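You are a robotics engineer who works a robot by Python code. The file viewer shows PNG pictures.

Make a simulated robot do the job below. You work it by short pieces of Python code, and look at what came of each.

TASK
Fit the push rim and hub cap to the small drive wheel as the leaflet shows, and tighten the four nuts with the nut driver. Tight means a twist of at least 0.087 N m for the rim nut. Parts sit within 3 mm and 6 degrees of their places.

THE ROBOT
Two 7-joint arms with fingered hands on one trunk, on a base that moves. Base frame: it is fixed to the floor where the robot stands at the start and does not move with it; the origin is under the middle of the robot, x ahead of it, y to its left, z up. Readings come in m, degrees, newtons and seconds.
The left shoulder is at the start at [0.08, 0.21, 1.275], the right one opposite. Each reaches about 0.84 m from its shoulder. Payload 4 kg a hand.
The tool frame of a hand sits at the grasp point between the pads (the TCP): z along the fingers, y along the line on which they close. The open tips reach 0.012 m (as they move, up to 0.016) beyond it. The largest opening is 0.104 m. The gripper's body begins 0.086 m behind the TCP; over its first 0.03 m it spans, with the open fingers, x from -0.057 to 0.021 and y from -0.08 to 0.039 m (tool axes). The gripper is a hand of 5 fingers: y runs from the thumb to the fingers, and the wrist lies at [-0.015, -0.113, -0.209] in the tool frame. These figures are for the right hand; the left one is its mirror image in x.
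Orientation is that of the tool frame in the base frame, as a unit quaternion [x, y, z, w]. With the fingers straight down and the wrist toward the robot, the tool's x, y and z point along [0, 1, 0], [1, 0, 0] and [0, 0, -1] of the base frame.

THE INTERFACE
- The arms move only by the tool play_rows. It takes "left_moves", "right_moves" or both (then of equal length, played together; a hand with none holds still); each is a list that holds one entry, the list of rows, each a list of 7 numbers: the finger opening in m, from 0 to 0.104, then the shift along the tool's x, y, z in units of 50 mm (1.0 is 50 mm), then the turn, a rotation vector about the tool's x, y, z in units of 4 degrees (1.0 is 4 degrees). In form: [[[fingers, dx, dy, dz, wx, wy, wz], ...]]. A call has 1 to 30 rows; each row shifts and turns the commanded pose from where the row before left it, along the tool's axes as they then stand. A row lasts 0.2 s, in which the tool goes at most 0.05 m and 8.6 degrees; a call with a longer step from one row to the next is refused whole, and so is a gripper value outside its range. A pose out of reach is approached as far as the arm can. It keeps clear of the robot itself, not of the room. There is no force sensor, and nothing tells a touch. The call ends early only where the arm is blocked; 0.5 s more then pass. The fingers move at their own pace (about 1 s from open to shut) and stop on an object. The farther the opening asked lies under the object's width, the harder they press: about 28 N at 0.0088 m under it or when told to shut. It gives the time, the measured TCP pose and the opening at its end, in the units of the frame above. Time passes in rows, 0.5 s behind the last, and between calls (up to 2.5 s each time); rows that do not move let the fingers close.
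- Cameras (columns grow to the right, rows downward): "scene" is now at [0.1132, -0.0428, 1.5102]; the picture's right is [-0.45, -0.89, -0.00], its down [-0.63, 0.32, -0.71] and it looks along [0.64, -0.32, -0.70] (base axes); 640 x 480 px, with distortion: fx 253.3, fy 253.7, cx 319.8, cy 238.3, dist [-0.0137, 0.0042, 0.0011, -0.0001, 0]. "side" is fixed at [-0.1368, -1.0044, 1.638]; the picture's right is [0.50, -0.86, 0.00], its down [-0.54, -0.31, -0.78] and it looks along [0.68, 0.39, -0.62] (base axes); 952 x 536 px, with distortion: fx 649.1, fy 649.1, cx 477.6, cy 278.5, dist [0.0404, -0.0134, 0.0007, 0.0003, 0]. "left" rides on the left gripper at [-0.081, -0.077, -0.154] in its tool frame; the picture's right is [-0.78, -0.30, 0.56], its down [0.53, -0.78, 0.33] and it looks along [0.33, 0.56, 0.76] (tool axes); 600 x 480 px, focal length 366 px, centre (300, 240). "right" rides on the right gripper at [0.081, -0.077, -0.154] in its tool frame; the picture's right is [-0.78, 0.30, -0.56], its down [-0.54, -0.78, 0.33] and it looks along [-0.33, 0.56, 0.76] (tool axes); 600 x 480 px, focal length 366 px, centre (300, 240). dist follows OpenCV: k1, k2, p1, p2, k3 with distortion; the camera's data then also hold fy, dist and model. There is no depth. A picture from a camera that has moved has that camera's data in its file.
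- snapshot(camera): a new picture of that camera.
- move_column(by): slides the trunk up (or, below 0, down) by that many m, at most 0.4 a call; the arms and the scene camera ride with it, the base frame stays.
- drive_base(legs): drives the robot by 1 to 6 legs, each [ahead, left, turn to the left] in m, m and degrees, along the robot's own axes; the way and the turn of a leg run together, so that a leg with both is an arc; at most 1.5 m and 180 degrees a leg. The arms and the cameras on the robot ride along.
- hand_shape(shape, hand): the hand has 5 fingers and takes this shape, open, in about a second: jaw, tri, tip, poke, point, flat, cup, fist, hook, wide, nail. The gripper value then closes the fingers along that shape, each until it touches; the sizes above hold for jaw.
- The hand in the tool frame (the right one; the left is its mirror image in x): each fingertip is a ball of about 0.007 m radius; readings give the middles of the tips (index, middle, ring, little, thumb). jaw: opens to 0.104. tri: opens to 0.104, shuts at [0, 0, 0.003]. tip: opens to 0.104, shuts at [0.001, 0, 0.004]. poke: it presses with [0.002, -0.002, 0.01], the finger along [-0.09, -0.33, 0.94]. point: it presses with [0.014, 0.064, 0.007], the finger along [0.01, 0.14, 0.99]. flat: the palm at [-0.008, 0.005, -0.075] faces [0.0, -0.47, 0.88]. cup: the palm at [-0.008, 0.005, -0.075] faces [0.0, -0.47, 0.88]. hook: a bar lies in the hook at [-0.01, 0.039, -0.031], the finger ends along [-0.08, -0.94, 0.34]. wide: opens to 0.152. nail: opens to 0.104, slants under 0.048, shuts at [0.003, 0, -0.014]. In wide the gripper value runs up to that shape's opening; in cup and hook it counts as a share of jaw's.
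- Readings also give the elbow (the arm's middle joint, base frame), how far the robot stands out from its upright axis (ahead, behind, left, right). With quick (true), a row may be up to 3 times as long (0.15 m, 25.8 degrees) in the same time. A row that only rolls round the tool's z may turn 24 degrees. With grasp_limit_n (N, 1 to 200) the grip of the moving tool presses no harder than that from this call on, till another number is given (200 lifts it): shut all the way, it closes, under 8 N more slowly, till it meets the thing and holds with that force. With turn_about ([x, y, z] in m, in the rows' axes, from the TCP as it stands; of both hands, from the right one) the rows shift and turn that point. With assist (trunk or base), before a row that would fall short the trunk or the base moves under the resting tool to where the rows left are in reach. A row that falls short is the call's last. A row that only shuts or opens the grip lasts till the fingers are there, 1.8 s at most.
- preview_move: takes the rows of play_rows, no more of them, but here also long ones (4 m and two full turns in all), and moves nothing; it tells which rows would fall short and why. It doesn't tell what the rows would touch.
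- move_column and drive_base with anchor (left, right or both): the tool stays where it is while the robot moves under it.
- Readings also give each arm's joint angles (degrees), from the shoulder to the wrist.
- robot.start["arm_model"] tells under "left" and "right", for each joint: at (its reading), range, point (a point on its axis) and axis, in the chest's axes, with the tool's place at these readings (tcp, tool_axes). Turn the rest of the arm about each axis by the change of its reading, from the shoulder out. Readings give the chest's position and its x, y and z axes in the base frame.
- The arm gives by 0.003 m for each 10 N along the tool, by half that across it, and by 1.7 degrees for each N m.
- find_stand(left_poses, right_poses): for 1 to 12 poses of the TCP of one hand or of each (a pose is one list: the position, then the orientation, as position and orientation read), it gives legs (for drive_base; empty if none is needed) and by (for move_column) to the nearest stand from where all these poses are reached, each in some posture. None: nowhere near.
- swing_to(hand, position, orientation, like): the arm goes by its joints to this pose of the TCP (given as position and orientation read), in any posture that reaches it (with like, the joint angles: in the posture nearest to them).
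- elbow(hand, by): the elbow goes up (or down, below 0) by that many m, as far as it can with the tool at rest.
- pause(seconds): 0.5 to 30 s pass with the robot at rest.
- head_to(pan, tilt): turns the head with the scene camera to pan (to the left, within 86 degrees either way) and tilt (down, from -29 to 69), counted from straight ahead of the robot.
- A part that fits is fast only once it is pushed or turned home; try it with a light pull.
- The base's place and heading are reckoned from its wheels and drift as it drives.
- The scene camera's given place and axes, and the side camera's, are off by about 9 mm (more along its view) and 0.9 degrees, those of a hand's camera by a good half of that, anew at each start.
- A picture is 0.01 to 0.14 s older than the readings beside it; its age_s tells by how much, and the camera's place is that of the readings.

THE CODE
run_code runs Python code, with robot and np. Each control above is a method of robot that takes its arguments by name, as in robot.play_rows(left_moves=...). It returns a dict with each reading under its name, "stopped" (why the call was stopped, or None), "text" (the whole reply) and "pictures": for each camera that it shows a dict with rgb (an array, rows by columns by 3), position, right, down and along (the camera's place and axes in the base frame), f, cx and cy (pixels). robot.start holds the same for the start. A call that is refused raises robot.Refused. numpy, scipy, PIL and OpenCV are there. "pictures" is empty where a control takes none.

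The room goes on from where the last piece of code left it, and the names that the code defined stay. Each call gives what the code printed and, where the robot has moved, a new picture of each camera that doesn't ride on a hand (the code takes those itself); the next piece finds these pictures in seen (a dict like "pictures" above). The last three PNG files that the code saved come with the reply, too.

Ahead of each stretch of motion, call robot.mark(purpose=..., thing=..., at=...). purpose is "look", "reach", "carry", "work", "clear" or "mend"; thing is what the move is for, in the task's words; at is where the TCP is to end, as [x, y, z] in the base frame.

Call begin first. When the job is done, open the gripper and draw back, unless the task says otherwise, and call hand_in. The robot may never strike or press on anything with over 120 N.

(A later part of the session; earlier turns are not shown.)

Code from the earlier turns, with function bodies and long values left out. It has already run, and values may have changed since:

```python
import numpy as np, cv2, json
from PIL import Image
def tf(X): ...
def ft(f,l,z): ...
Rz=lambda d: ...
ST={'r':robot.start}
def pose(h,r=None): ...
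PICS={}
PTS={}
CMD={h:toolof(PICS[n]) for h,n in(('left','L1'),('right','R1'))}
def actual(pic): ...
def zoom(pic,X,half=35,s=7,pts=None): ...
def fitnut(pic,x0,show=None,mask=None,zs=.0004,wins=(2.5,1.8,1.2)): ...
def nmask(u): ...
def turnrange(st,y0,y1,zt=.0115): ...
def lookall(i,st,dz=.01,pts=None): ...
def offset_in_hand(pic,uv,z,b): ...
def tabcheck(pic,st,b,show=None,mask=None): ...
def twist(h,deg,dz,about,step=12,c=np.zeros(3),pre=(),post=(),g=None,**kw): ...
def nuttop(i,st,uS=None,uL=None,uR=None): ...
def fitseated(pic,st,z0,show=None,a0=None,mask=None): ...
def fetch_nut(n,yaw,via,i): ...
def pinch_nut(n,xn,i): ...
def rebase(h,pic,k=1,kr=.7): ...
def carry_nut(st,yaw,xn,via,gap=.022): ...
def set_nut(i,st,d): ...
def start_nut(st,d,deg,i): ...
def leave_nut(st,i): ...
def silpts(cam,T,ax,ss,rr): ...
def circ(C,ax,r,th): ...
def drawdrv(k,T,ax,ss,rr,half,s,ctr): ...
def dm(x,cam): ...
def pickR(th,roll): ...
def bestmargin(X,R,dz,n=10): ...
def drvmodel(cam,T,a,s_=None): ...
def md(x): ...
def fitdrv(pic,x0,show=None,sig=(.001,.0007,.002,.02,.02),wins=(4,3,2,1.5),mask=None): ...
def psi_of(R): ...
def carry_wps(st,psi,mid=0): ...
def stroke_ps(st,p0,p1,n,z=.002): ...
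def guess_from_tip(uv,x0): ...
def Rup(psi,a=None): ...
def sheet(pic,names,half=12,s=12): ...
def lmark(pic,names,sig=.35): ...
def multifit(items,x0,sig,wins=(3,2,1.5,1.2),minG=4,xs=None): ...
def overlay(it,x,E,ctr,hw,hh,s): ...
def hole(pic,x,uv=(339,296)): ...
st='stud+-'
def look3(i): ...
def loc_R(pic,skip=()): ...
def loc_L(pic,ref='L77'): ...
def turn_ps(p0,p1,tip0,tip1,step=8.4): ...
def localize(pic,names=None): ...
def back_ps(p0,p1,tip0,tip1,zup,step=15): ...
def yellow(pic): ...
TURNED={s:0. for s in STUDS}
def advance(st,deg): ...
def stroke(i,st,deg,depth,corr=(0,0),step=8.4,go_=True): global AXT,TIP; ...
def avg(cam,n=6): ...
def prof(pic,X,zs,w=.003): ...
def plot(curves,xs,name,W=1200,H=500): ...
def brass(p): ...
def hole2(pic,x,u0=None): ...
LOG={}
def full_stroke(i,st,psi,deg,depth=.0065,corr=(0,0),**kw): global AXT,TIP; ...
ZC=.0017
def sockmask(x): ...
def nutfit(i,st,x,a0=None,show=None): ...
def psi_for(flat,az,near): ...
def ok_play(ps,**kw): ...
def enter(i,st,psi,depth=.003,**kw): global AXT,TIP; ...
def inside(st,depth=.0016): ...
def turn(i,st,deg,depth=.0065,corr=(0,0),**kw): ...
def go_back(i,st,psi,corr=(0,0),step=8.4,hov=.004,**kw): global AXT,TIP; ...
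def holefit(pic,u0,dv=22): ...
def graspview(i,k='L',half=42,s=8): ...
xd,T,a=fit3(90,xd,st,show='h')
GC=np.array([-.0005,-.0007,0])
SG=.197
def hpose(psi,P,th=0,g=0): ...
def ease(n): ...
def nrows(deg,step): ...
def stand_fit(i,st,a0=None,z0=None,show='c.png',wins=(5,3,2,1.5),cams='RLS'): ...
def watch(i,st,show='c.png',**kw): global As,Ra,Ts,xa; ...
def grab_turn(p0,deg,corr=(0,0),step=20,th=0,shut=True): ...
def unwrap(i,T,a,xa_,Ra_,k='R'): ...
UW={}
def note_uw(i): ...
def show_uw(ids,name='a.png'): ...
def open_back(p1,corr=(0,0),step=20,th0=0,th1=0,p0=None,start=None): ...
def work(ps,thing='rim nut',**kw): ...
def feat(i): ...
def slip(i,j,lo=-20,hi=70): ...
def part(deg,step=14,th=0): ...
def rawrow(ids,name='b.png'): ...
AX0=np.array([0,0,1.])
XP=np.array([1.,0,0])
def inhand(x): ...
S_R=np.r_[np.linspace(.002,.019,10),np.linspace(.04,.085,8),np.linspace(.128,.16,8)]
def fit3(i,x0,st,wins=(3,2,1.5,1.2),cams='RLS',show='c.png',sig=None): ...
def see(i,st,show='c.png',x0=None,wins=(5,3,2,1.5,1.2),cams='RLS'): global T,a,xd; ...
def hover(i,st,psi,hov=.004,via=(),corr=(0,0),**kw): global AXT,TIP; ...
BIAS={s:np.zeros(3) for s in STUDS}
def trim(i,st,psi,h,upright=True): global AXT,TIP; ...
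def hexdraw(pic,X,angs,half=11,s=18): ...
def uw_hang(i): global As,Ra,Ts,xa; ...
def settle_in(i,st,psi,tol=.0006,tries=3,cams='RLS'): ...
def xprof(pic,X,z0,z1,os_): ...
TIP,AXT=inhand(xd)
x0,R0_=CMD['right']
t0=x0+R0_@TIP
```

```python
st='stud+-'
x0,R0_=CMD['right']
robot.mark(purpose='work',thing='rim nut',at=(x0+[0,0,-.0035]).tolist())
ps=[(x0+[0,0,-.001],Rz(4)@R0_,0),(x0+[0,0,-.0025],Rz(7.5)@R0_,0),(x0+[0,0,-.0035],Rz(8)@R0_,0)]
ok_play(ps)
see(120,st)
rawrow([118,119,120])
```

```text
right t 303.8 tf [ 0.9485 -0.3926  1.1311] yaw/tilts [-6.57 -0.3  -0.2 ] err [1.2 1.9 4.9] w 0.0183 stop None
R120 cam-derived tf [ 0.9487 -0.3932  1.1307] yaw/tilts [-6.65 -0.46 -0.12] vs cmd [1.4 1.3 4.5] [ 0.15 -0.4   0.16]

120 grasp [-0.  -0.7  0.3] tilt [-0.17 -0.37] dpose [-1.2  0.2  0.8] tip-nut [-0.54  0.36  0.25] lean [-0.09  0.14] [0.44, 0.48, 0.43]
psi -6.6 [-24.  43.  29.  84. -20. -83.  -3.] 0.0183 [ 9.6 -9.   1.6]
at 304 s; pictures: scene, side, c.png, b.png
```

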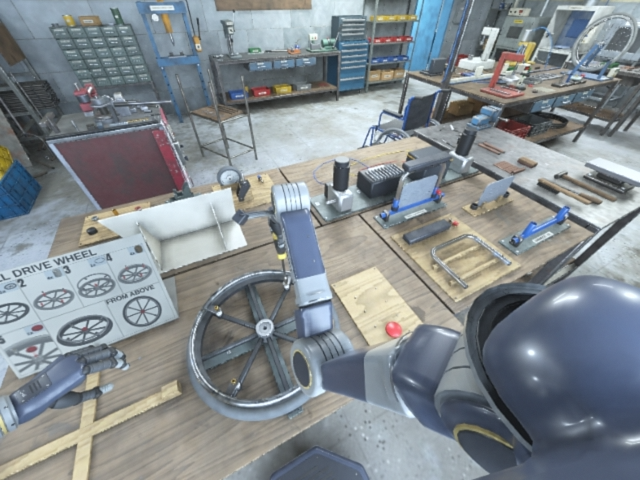

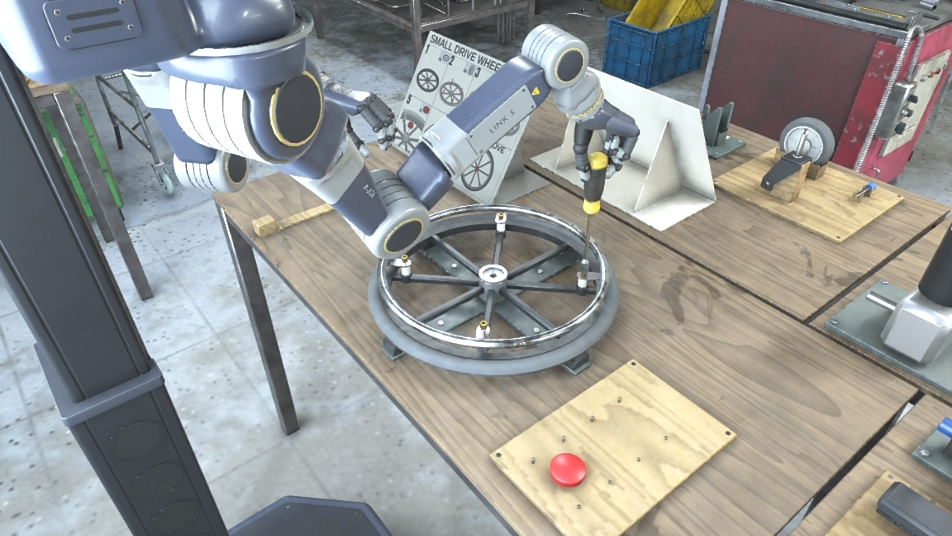

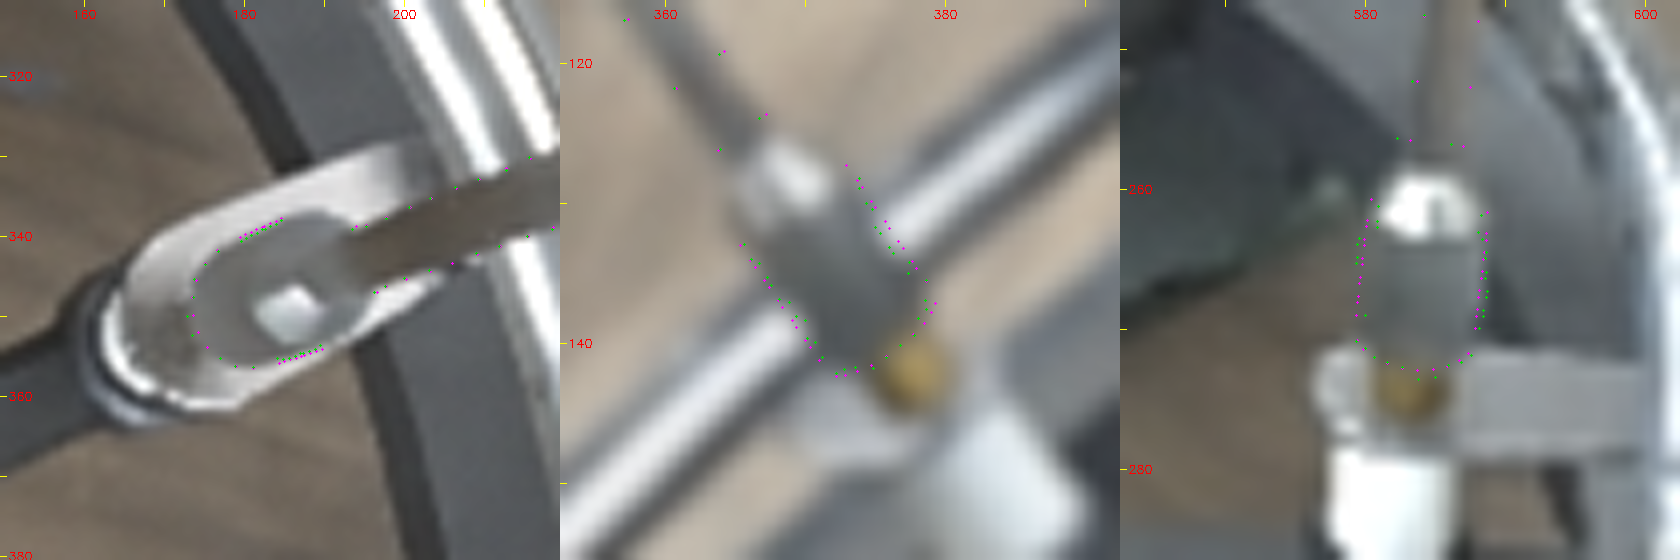

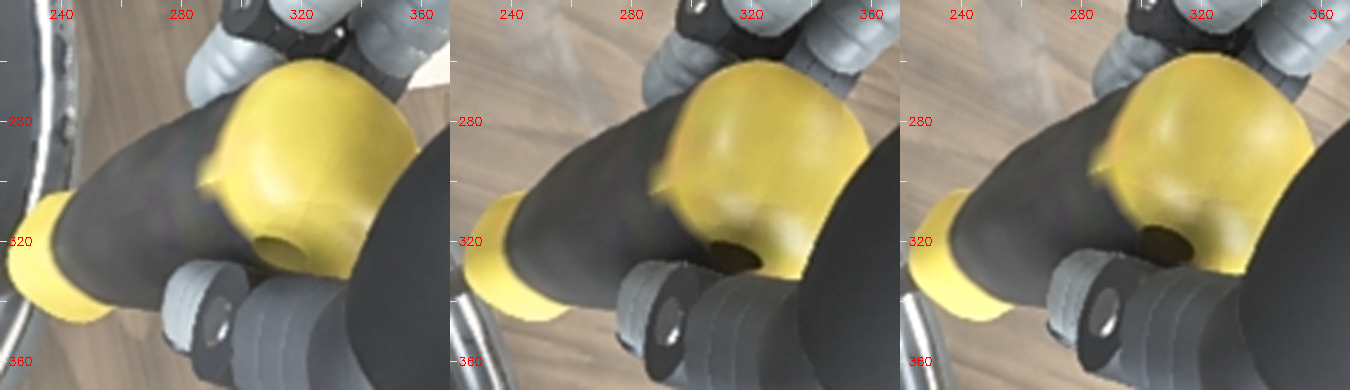

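```python
print(sorted(LOG.keys())[-14:], sorted(UW.keys())[-14:])
for k in sorted(LOG.keys())[-14:]:
    L=LOG[k];print(k,np.round(tf(L['T']-PTS['n+-'])*1e3,2),np.round(np.degrees(tf(L['a'])[:2]),2),'psi %.1f'%psi_of(actual(f'R{k}')[1]),np.round(np.array(PICS[f'R{k}']['read']['right_fingertips'])[[0,1,4],0]*1e3,1))
for k in (117,118,119,120): uw_hang(k)
show_uw([117,118,119,120])
ims=[np.vstack([zoom(f'L{k}',PTS['n+-'],14,14),zoom(f'S{k}',PTS['n+-'],14,14)]) for k in (117,118,119,120)]
Image.fromarray(np.hstack(ims)).save('b.png')
```

```text
[107, 108, 109, 110, 111, 112, 113, 114, 115, 116, 117, 118, 119, 120] [101, 102, 103, 104, 105, 106, 107, 108, 109, 110, 111, 116, 117, 119]
107 [-1.49  0.64  1.64] [0.49 0.08] psi 58.7 [ 9.8 -7.4  0.9]
108 [-3.96 -0.34  3.18] [ 1.83 -0.01] psi 58.7 [ 9.8 -9.2 -1.6]
109 [0.26 0.62 3.08] [-0.17 -0.36] psi 59.0 [ 9.8 -9.2 -1.6]
110 [ 1.86 -0.51  2.22] [-0.43  0.32] psi 59.0 [ 8.5 -7.9 -1. ]
111 [1.77 1.44 2.87] [-0.63  0.27] psi 43.2 [ 9.  -7.9  0.8]
112 [1.41 0.09 3.05] [-0.43  0.19] psi 42.7 [ 9.  -7.9  0.8]
113 [-0.33  1.03  3.5 ] [ 0.17 -0.12] psi 43.3 [ 9.  -7.9  0.8]
114 [-0.91  0.25  3.5 ] [ 0.17 -0.15] psi 43.3 [ 9.  -7.9  0.8]
115 [0.73 0.33 2.16] [ 0.01 -0.06] psi 43.3 [ 9.  -7.9  0.8]
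116 [ 0.05 -0.46  2.12] [-0.14  0.13] psi 26.5 [  9.  -10.1   1.1]
117 [-1.46  0.32  4.22] [ 0.48 -0.27] psi 47.2 [  9.  -10.1   0.2]
118 [-0.6   0.61  1.87] [ 0.54 -0.08] psi 51.6 [  9.8 -10.1  -1.1]
119 [-0.43  0.25  0.44] [-0.3  -0.03] psi -14.0 [ 8.9 -9.  -1.7]
120 [-0.54  0.36  0.25] [-0.09  0.14] psi -6.6 [ 9.6 -9.   1.6]
at 304 s; pictures: a.png, b.png
```

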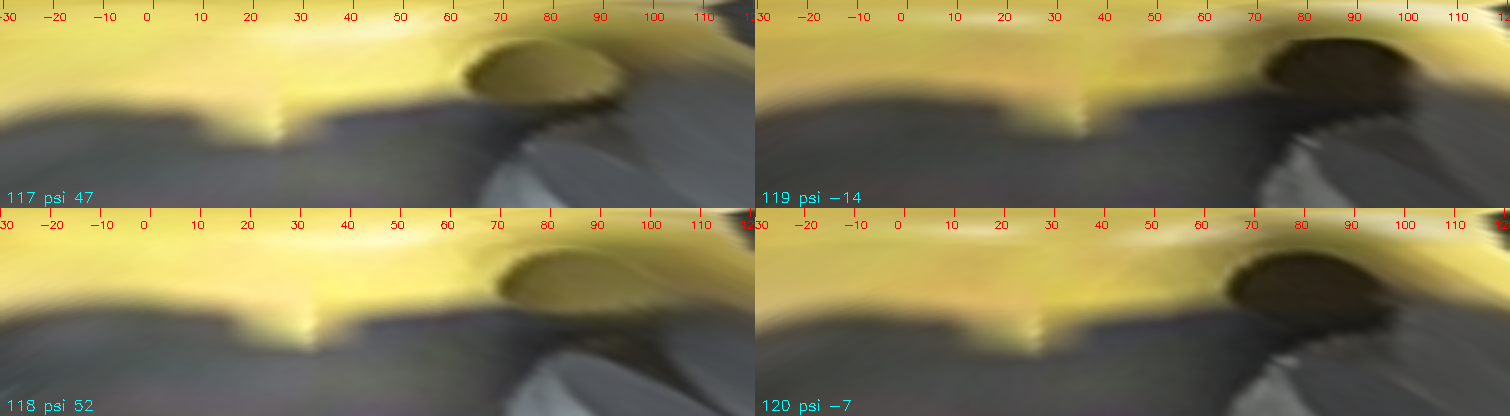

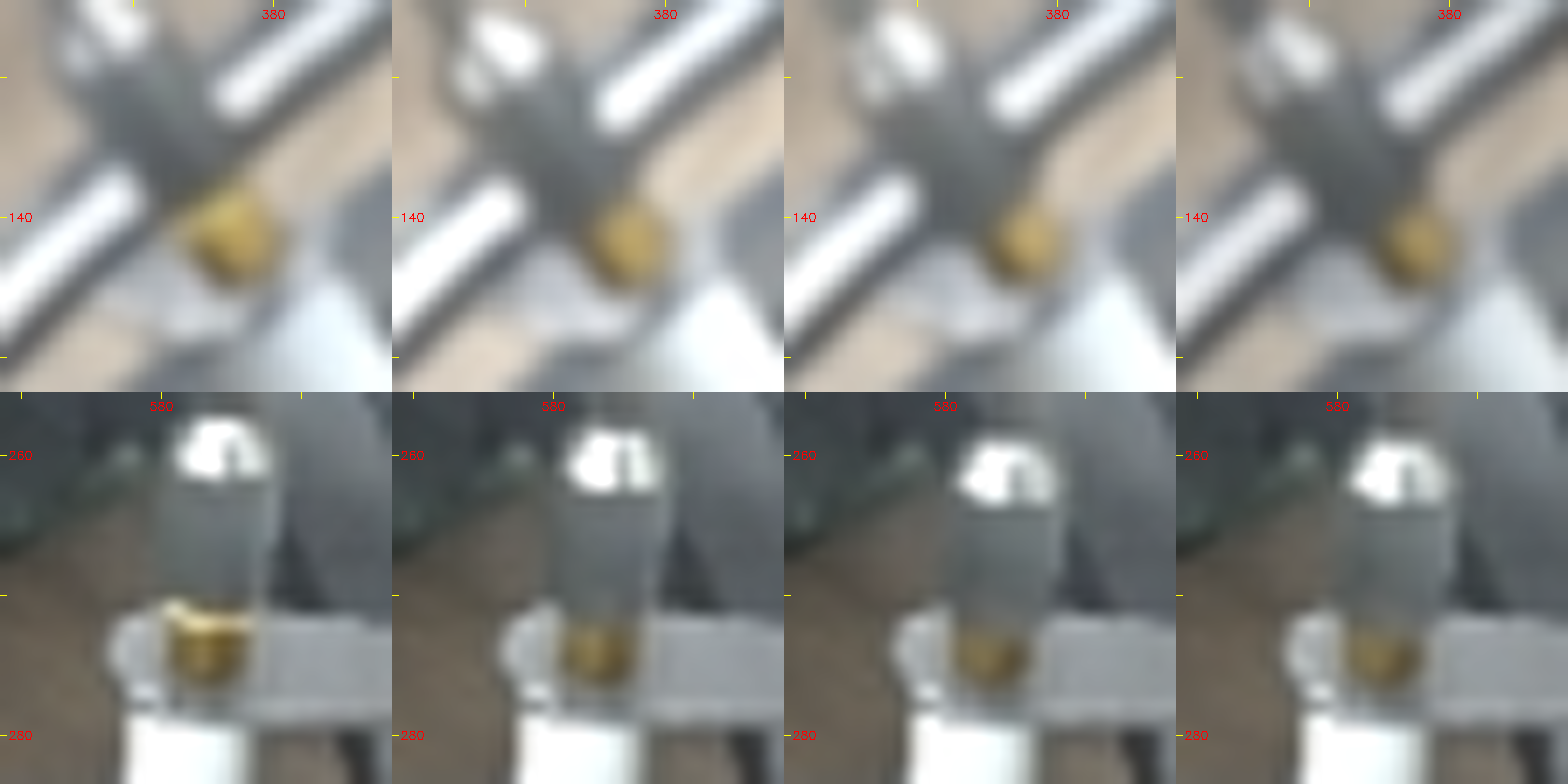

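```python
x0,R0_=CMD['right']
gc=np.array([-.0005,-.0007,0]);P0=x0+R0_@gc
degs=[6,14,22,30,36,41,45,48,51,54,57,60]
ps=[]
for k,d in enumerate(degs):
    R=Rz(-d)@R0_;ps.append((P0+[0,0,.001]-R@gc,R,0))
robot.mark(purpose='work',thing='rim nut',at=ps[-1][0].tolist())
ok_play(ps)
see(121,st);uw_hang(121);show_uw([120,121])
```

```text
right t 306.5 tf [ 0.9482 -0.3934  1.1318] yaw/tilts [-65.72  -0.42  -0.17] err [1.  2.  4.6] w 0.0187 stop None
R121 cam-derived tf [ 0.9486 -0.3936  1.1313] yaw/tilts [-65.76  -0.49  -0.21] vs cmd [1.3 1.8 4.1] [-0.33 -0.26  1.04]

121 grasp [-1.1 -0.2 -0.3] tilt [-0.1 -0.5] dpose [ 0.2  0.6 -0.4] tip-nut [-0.27  0.29  0.21] lean [0.1  0.09] [0.4, 0.44, 0.37]
psi -65.8 [-30.  54.  27.  63. -58. -95.  61.] 0.0187 [ 7.7 -8.2 -2. ]
at 306 s; pictures: scene, side, c.png, a.png
```

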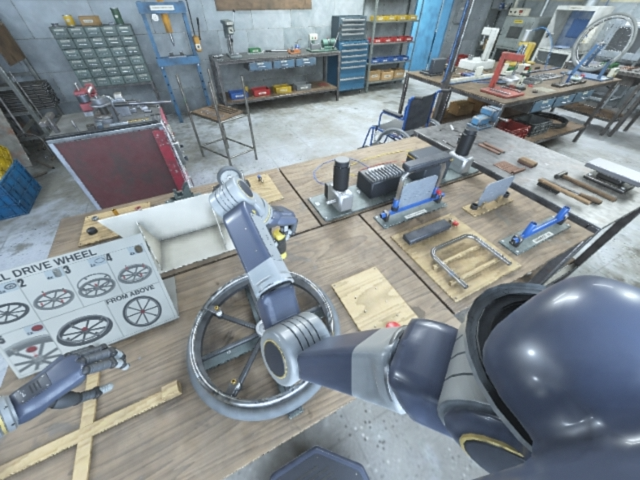

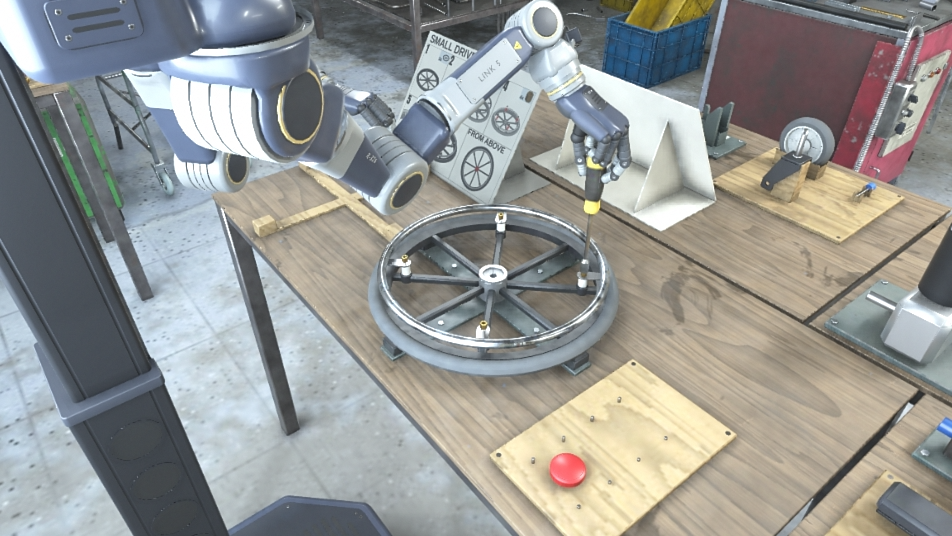

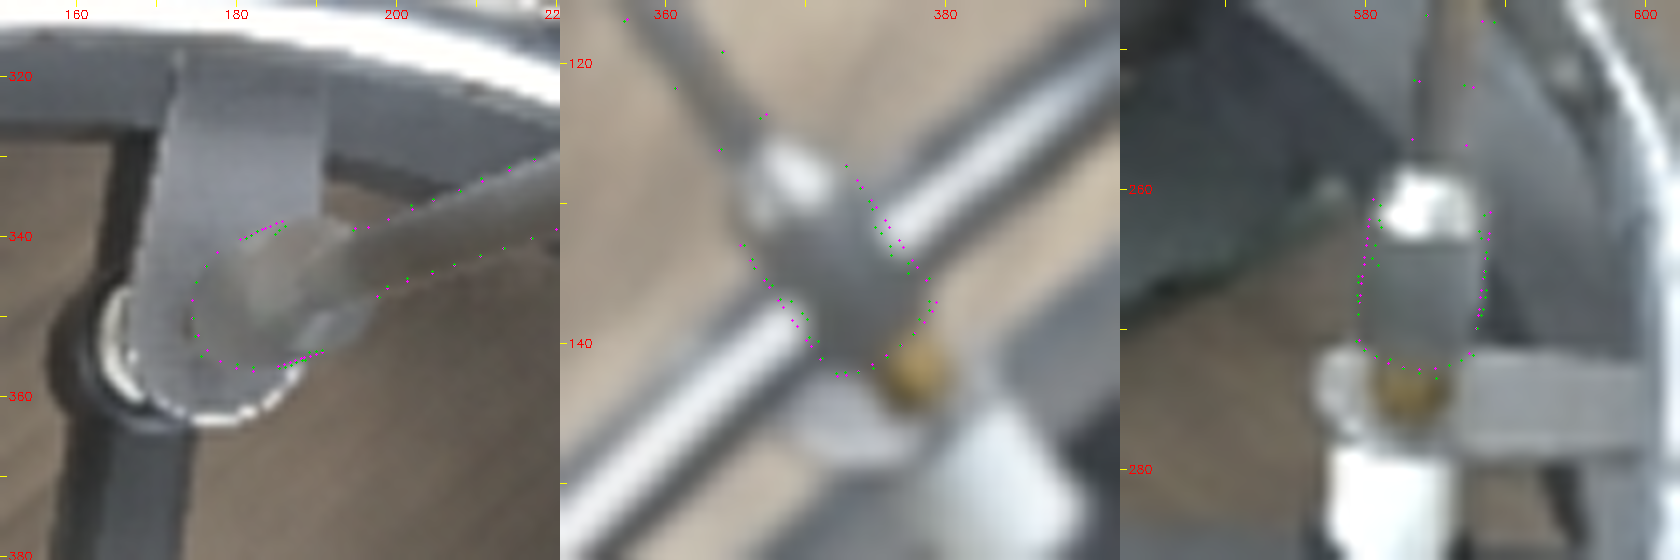

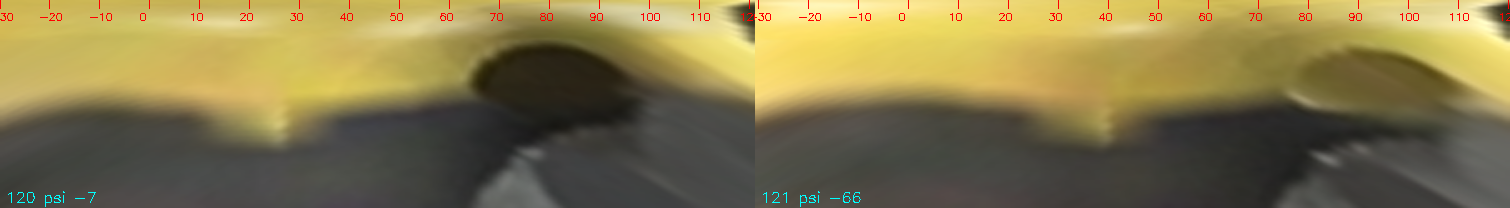

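```python
x0,R0_=CMD['right']
P0=x0+R0_@gc
degs=[3,6,9,12,15,18,21]
ps=[]
for k,d in enumerate(degs):
    R=Rz(-d)@R0_;ps.append((P0-R@gc,R,0))
robot.mark(purpose='work',thing='rim nut',at=ps[-1][0].tolist())
ok_play(ps)
see(122,st);uw_hang(122);show_uw([121,122])
```

```text
right t 308.1 tf [ 0.949  -0.3945  1.1297] yaw/tilts [-86.75  -0.54  -0.23] err [1.9 1.1 2.5] w 0.0186 stop None
R122 cam-derived tf [ 0.9488 -0.3945  1.1314] yaw/tilts [-86.85  -0.49  -0.2 ] vs cmd [1.8 1.1 4.2] [-0.4  -0.14  0.95]

122 grasp [-0.8 -0.8 -0.4] tilt [-0.29 -0.48] dpose [ 0.6  0.5 -0.6] tip-nut [-0.13  0.19  0.23] lean [0.3  0.07] [0.4, 0.45, 0.42]
psi -86.9 [ -28.   62.   30.   48.  -66. -103.   83.] 0.0186 [ 7.7 -9.4 -1. ]
at 308 s; pictures: scene, side, c.png, a.png
```

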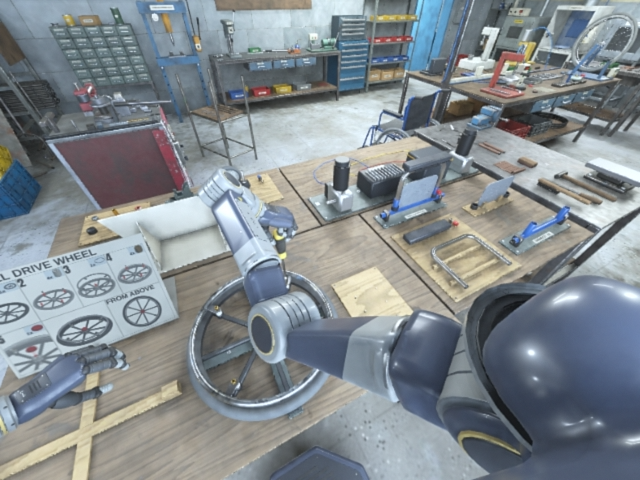

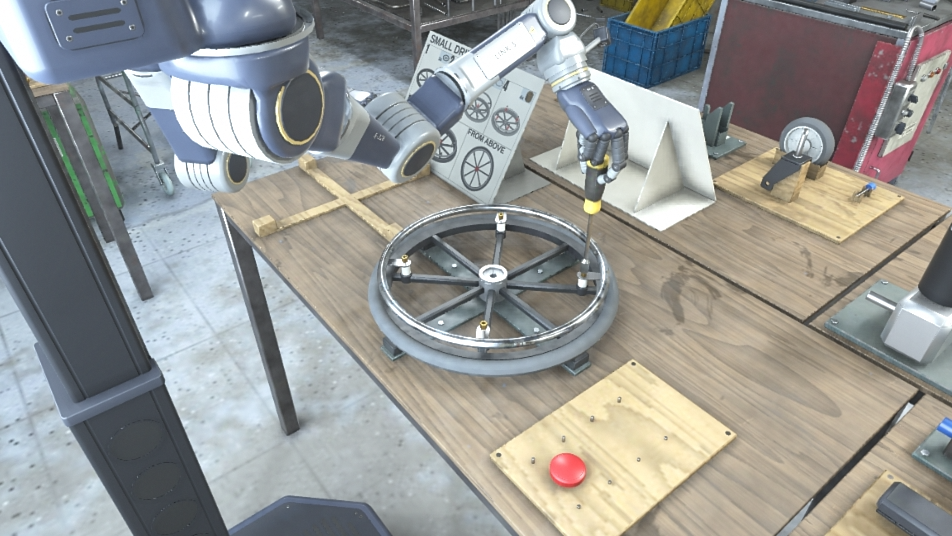

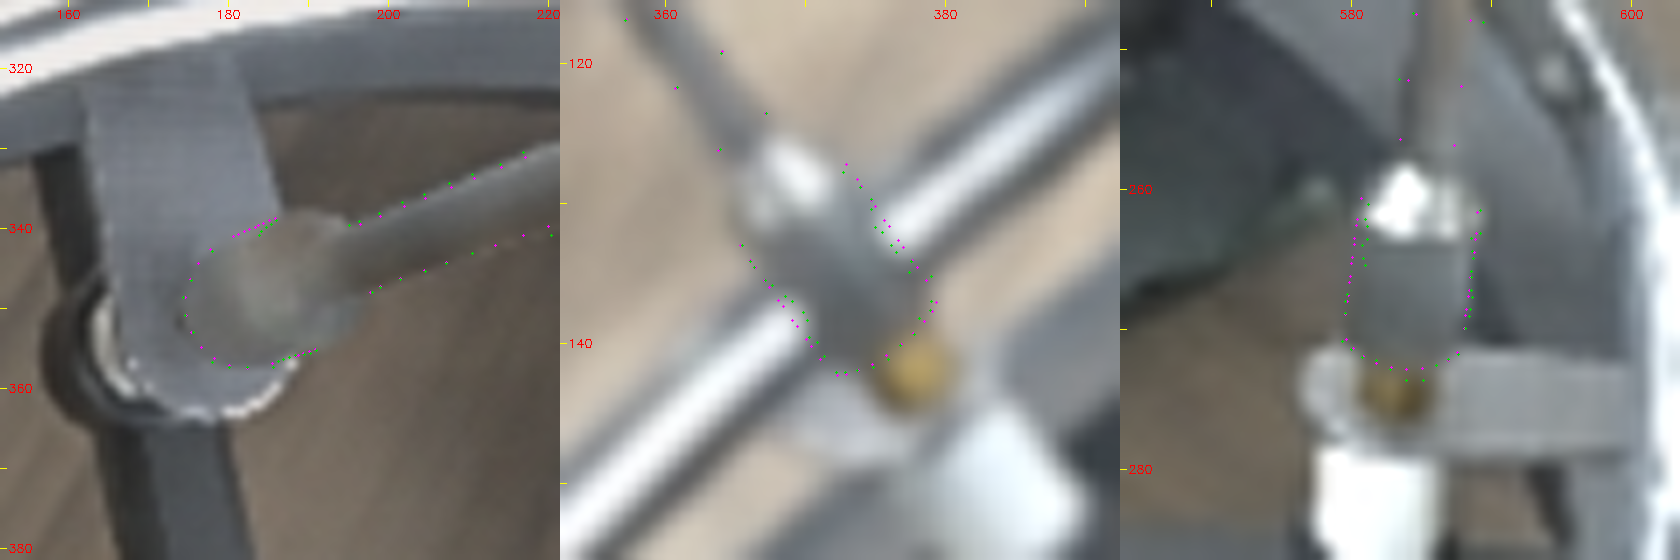

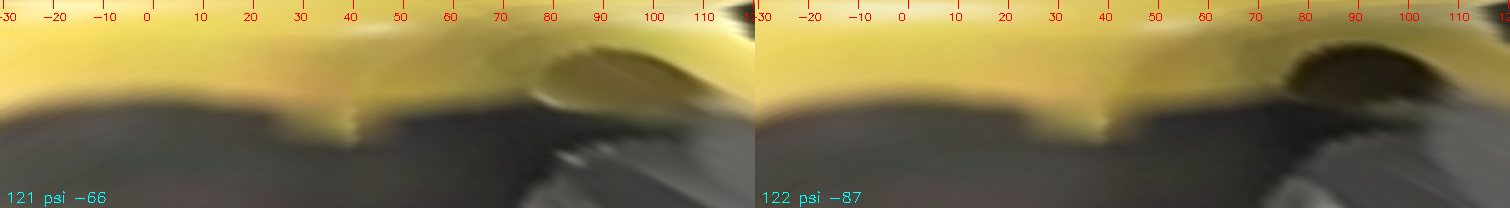

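```python
ks=(113,115,117,118,119,120,121,122)
def cr(k,x0,y0,x1,y1,s): return cv2.resize(PICS[k]['rgb'][y0:y1,x0:x1],None,fx=s,fy=s,interpolation=cv2.INTER_NEAREST)
Image.fromarray(np.vstack([np.hstack([cr(f'L{k}',369,133,385,149,15) for k in ks]),np.hstack([cr(f'S{k}',575,266,591,282,15) for k in ks])])).save('a.png')
for k in ks:
    im=PICS[f'S{k}']['rgb'].astype(int);print(k,im[274,579:588,0],im[275,579:588,0])
for k in ks:
    im=PICS[f'L{k}']['rgb'].astype(int);print(k,[im[143+j,376-j,0] for j in range(-2,2)],[im[140+j,380-j,0] for j in range(0,6)],[im[141+j,380-j,0] for j in range(0,6)])
```

```text
113 [162 159 116 122 134 116 109 123 153] [159 148 109 114 126 105 102 124 148]
115 [164 160 124 128 134 109 104 123 151] [161 149 117 120 123 100  96 122 149]
117 [163 158 114 120 134 111 105 122 153] [161 146 112 117 128 103  96 119 150]
118 [162 155 117 124 133 110 104 123 151] [161 144 108 117 122 100  94 122 146]
119 [159 153 119 122 122 109  95 113 147] [157 151 115 117 120 102  90 113 143]
120 [160 152 121 123 123 111  96 112 148] [159 153 118 119 122 104  91 112 145]
121 [165 146 115 124 122 118  99 105 141] [162 153 124 117 116 109  93 106 140]
122 [163 156 115 118 125 102  96 116 150] [162 147 109 112 116  94  89 114 140]
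113 [np.int64(174), np.int64(161), np.int64(119), np.int64(125)] [np.int64(161), np.int64(161), np.int64(165), np.int64(140), np.int64(107), np.int64(149)] [np.int64(150), np.int64(156), np.int64(149), np.int64(114), np.int64(127), np.int64(174)]
115 [np.int64(182), np.int64(169), np.int64(128), np.int64(129)] [np.int64(173), np.int64(171), np.int64(174), np.int64(149), np.int64(114), np.int64(153)] [np.int64(159), np.int64(167), np.int64(159), np.int64(126), np.int64(130), np.int64(178)]
117 [np.int64(187), np.int64(171), np.int64(125), np.int64(144)] [np.int64(180), np.int64(178), np.int64(180), np.int64(151), np.int64(118), np.int64(170)] [np.int64(166), np.int64(175), np.int64(165), np.int64(124), np.int64(141), np.int64(192)]
118 [np.int64(186), np.int64(178), np.int64(135), np.int64(133)] [np.int64(191), np.int64(178), np.int64(185), np.int64(163), np.int64(119), np.int64(161)] [np.int64(176), np.int64(179), np.int64(177), np.int64(139), np.int64(136), np.int64(193)]
119 [np.int64(187), np.int64(162), np.int64(111), np.int64(140)] [np.int64(190), np.int64(186), np.int64(185), np.int64(138), np.int64(112), np.int64(172)] [np.int64(178), np.int64(184), np.int64(164), np.int64(118), np.int64(142), np.int64(195)]
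120 [np.int64(161), np.int64(146), np.int64(104), np.int64(123)] [np.int64(163), np.int64(158), np.int64(162), np.int64(128), np.int64(99), np.int64(148)] [np.int64(155), np.int64(160), np.int64(149), np.int64(107), np.int64(122), np.int64(169)]
121 [np.int64(164), np.int64(136), np.int64(102), np.int64(137)] [np.int64(175), np.int64(166), np.int64(157), np.int64(113), np.int64(108), np.int64(159)] [np.int64(166), np.int64(159), np.int64(135), np.int64(97), np.int64(130), np.int64(175)]
122 [np.int64(176), np.int64(163), np.int64(117), np.int64(134)] [np.int64(175), np.int64(174), np.int64(177), np.int64(144), np.int64(111), np.int64(162)] [np.int64(167), np.int64(174), np.int64(161), np.int64(120), np.int64(138), np.int64(186)]
at 308 s; pictures: a.png
```

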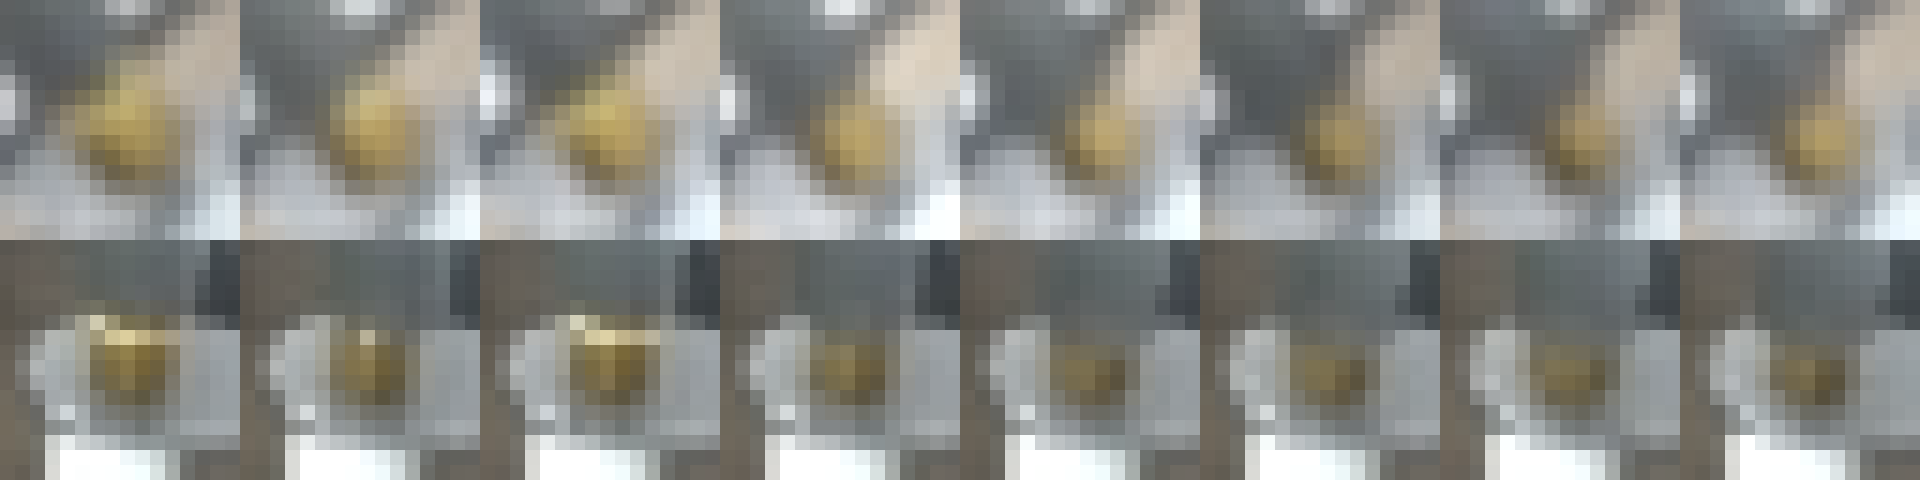

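```python
show_uw([100,101,102,103,104,105,106,107,108,109] if 100 in UW else [101,102,103,104,105,106,107,108])
for k in range(99,123):
    if f'S{k}' in PICS and f'R{k}' in PICS:
        im=PICS[f'S{k}']['rgb'].astype(float);r=PICS[f'R{k}']['read']
        row=im[274:276,579:588,0].mean(0);row=row/im[272:275,590:596,0].mean()*150
        print(k,np.round(row).astype(int),'psi %.1f'%psi_of(actual(f'R{k}')[1]),'z %.4f'%actual(f'R{k}')[0][2],r['right_width'],np.round(np.array(r['right_fingertips'])[[0,1,4],0]*1e3,1))
```

```text
99 [138  87  89  94  96  96  88  85 101] psi 0.0 z 1.1219 0.0235 [ 9.4 -9.3  0.9]
100 [140  93  86  89  89  90  91  91 106] psi -55.3 z 1.1221 0.0235 [ 9.4 -8.7  1.3]
101 [141  82  84  91  97  97  94  91 105] psi -110.0 z 1.1217 0.0235 [ 9.4 -8.7 -0.2]
102 [139  83  85  95  99  99  96  95 105] psi 109.7 z 1.1220 0.051 [ 8.6 -9.2  0. ]
103 [143  84  86  92  95  94  87  91 105] psi 35.1 z 1.1230 0.0207 [10.6 -7.2 -3.1]
104 [157 151 115 120 132 111 105 127 150] psi 50.2 z 1.1694 0.0178 [11.  -7.1  2.7]
105 [162 155 117 120 132 111 104 125 151] psi 55.9 z 1.1386 0.0177 [ 9.8 -7.4  0.9]
106 [164 155 119 123 129 105  98 119 152] psi 55.9 z 1.1336 0.0178 [ 9.8 -7.4  0.9]
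107 [159 148 111 118 124 105 100 120 148] psi 58.7 z 1.1334 0.0178 [ 9.8 -7.4  0.9]
108 [156 146 103 109 120 109 101 118 149] psi 58.7 z 1.1350 0.0173 [ 9.8 -9.2 -1.6]
109 [161 152 111 119 129 108 100 117 148] psi 59.0 z 1.1352 0.0173 [ 9.8 -9.2 -1.6]
110 [163 157 117 122 131 108 103 123 151] psi 59.0 z 1.1337 0.0187 [ 8.5 -7.9 -1. ]
111 [160 154 113 121 134 114 106 124 150] psi 43.2 z 1.1355 0.0183 [ 9.  -7.9  0.8]
112 [161 154 113 121 132 112 106 124 151] psi 42.7 z 1.1363 0.0183 [ 9.  -7.9  0.8]
113 [161 154 113 118 130 111 106 124 151] psi 43.3 z 1.1360 0.0183 [ 9.  -7.9  0.8]
114 [160 150 110 117 128 107 101 122 149] psi 43.3 z 1.1345 0.0183 [ 9.  -7.9  0.8]
115 [164 156 122 125 130 106 101 124 152] psi 43.3 z 1.1328 0.0183 [ 9.  -7.9  0.8]
116 [163 150 112 118 125 103  99 119 151] psi 26.5 z 1.1334 0.0182 [  9.  -10.1   1.1]
117 [161 151 112 118 130 106 100 120 151] psi 47.2 z 1.1353 0.0176 [  9.  -10.1   0.2]
118 [162 150 113 121 128 106 100 123 149] psi 51.6 z 1.1333 0.0175 [  9.8 -10.1  -1.1]
119 [161 155 119 122 123 107  94 115 148] psi -14.0 z 1.1335 0.0182 [ 8.9 -9.  -1.7]
120 [162 155 121 123 124 109  95 114 149] psi -6.6 z 1.1307 0.0183 [ 9.6 -9.   1.6]
121 [167 152 122 123 121 116  98 107 143] psi -65.8 z 1.1312 0.0187 [ 7.7 -8.2 -2. ]
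122 [164 153 113 116 122  99  94 116 147] psi -86.9 z 1.1314 0.0186 [ 7.7 -9.4 -1. ]
at 308 s; pictures: a.png
```

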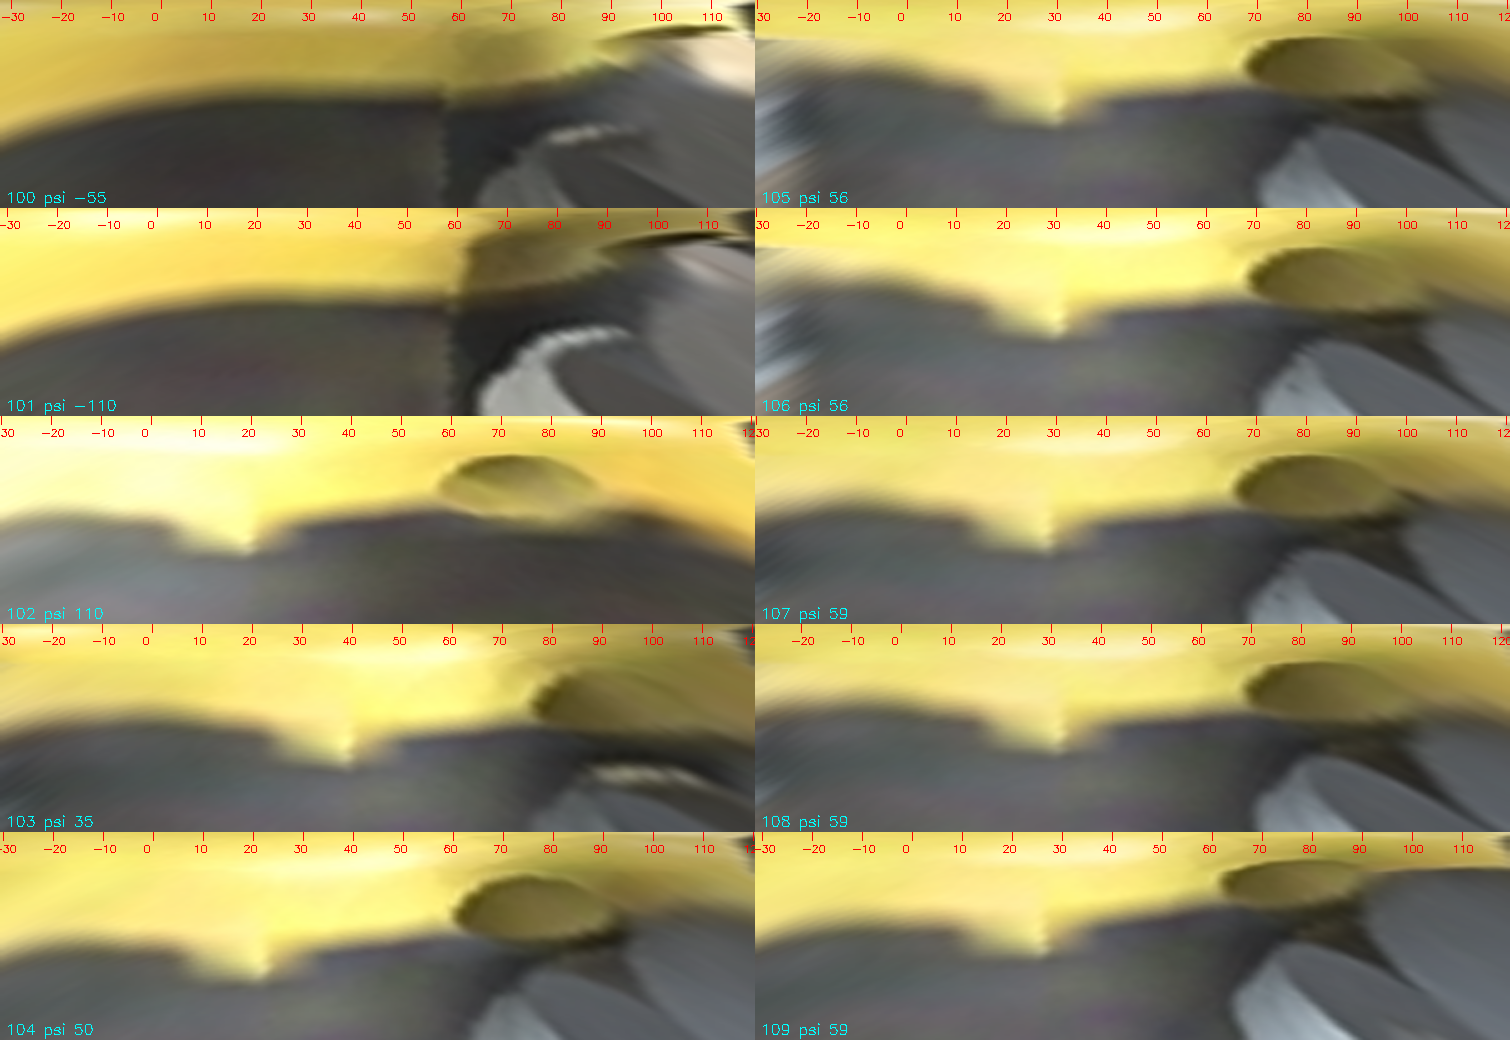

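```python
x0,R0_=CMD['right']
P0=x0+R0_@gc
degs=[6,12,16,19,22,24]
ps=[]
for k,d in enumerate(degs):
    R=Rz(d)@R0_;ps.append((P0+ft(-.0005*(k+1)/6,0,0)-R@gc,R,0))
robot.mark(purpose='work',thing='rim nut',at=ps[-1][0].tolist())
ok_play(ps)
see(123,st);uw_hang(123);show_uw([122,123])
```

```text
right t 309.8 tf [ 0.9483 -0.3945  1.1273] yaw/tilts [-63.77  -0.28  -0.5 ] err [1.5 0.9 0.1] w 0.0183 stop None
R123 cam-derived tf [ 0.9477 -0.3952  1.1273] yaw/tilts [-63.7   -0.18  -0.42] vs cmd [0.9 0.2 0.1] [-0.13  0.04  0.1 ]

123 grasp [ 1.9 -1.7  0.1] tilt [-0.57 -0.22] dpose [1.4 1.1 0.5] tip-nut [-0.13  0.41 -3.29] lean [0.76 0.49] [0.46, 0.43, 0.43]
psi -63.7 [-30.  53.  28.  64. -58. -94.  59.] 0.0183 [ 8.3 -8.9  6.2]
at 310 s; pictures: scene, side, c.png, a.png
```

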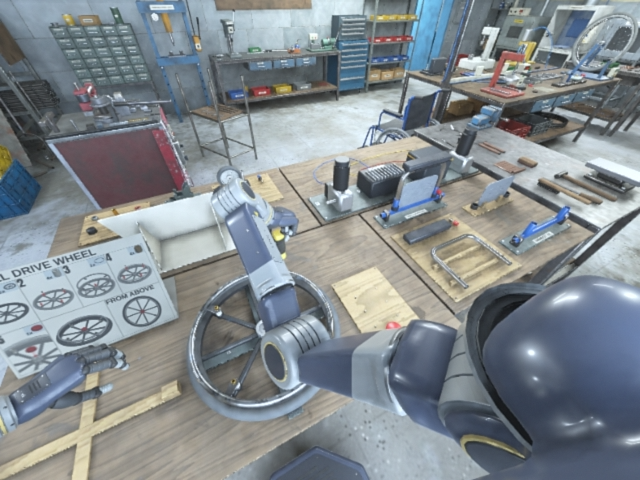

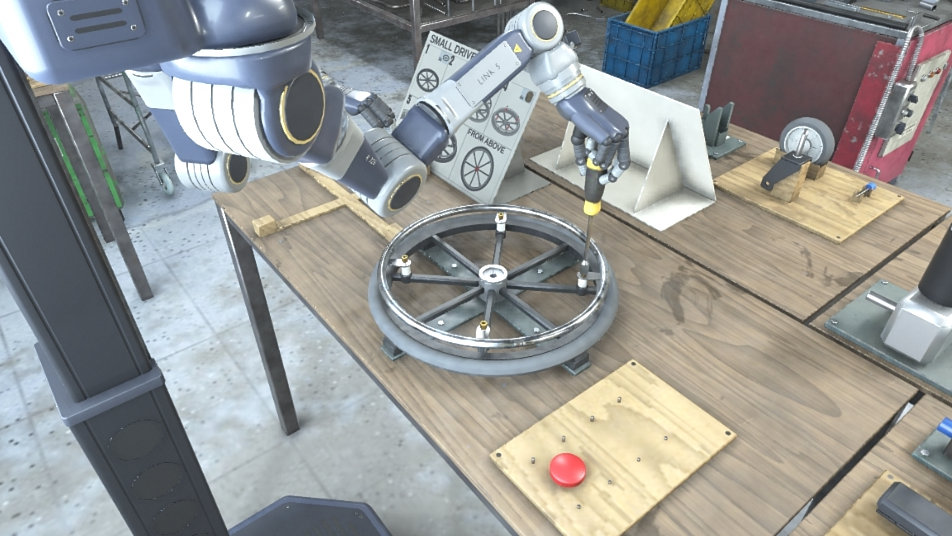

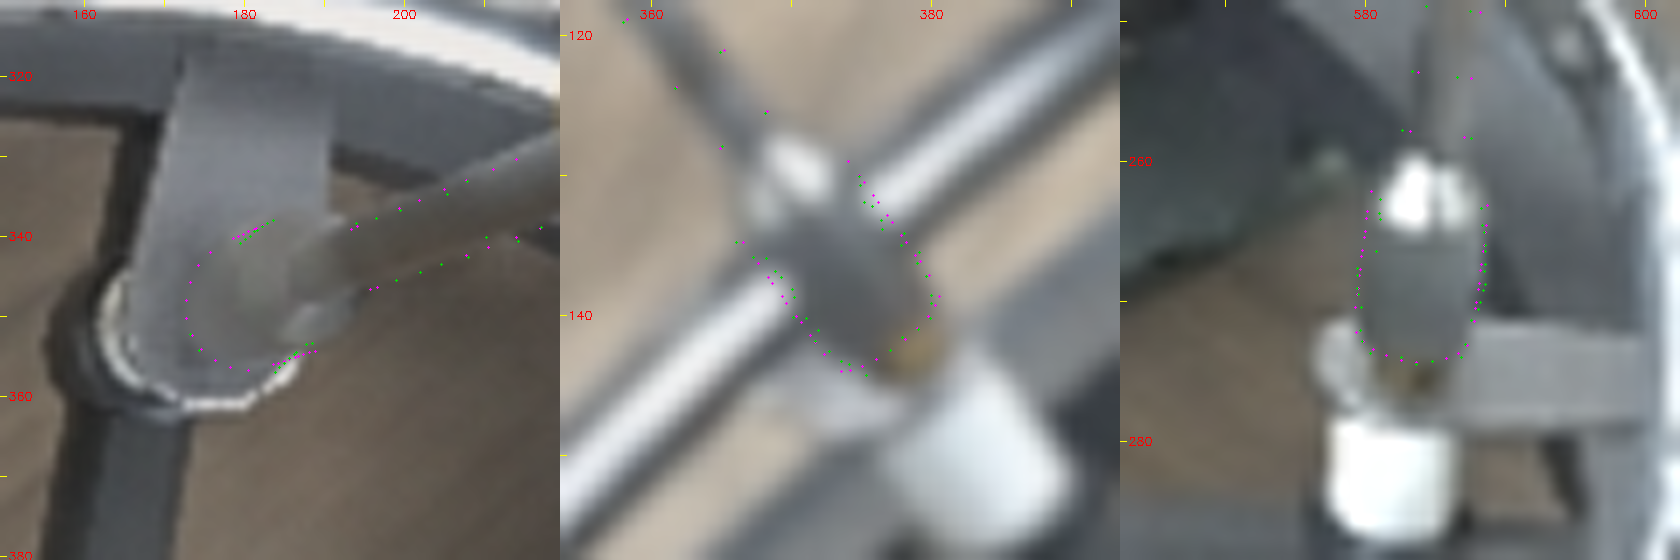

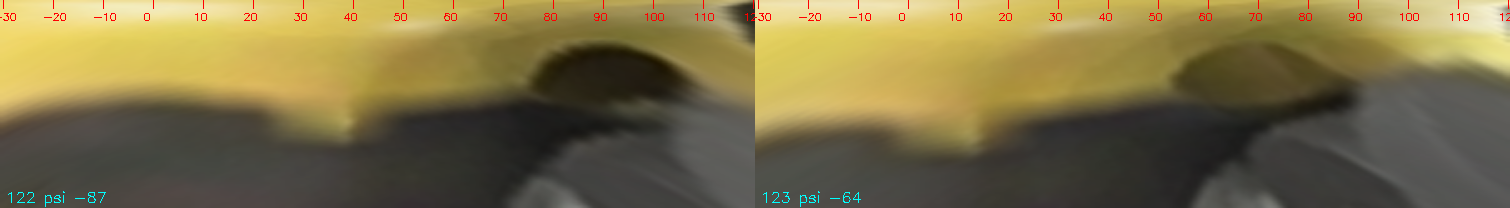

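```python
x0,R0_=CMD['right']
P0=x0+R0_@gc
seq=[(6,0),(11,-.002),(12,-.0045),(16,-.005),(24,-.005),(32,-.005),(40,-.005),(46,-.005)]
ps=[]
for k,(d,z) in enumerate(seq):
    R=Rz(-d)@R0_;ps.append((P0+ft(-.0003,-.0005,0)*min(1,(k+1)/3)+[0,0,z]-R@gc,R,0))
robot.mark(purpose='work',thing='rim nut',at=ps[-1][0].tolist())
ok_play(ps)
see(124,st);uw_hang(124);show_uw([123,124])
```

```text
right t 311.8 tf [ 0.949  -0.3944  1.1267] yaw/tilts [-108.91   -0.46   -0.01] err [3.1 1.9 4.5] w 0.0183 stop None
R124 cam-derived tf [ 0.9483 -0.3954  1.1257] yaw/tilts [-108.8    -0.32   -0.02] vs cmd [2.4 0.8 3.5] [-0.32 -0.2   1.  ]

124 grasp [-4.  -1.6  0.4] tilt [ 0.25 -0.14] dpose [ 1.1 -0.2 -0.7] tip-nut [-0.54  0.05 -6.3 ] lean [-0.27  0.27] [0.43, 0.52, 0.46]
psi -108.8 [ -22.   72.   32.   27.  -66. -110.  109.] 0.0183 [ 8.  -7.3 -9.6]
at 312 s; pictures: scene, side, c.png, a.png
```

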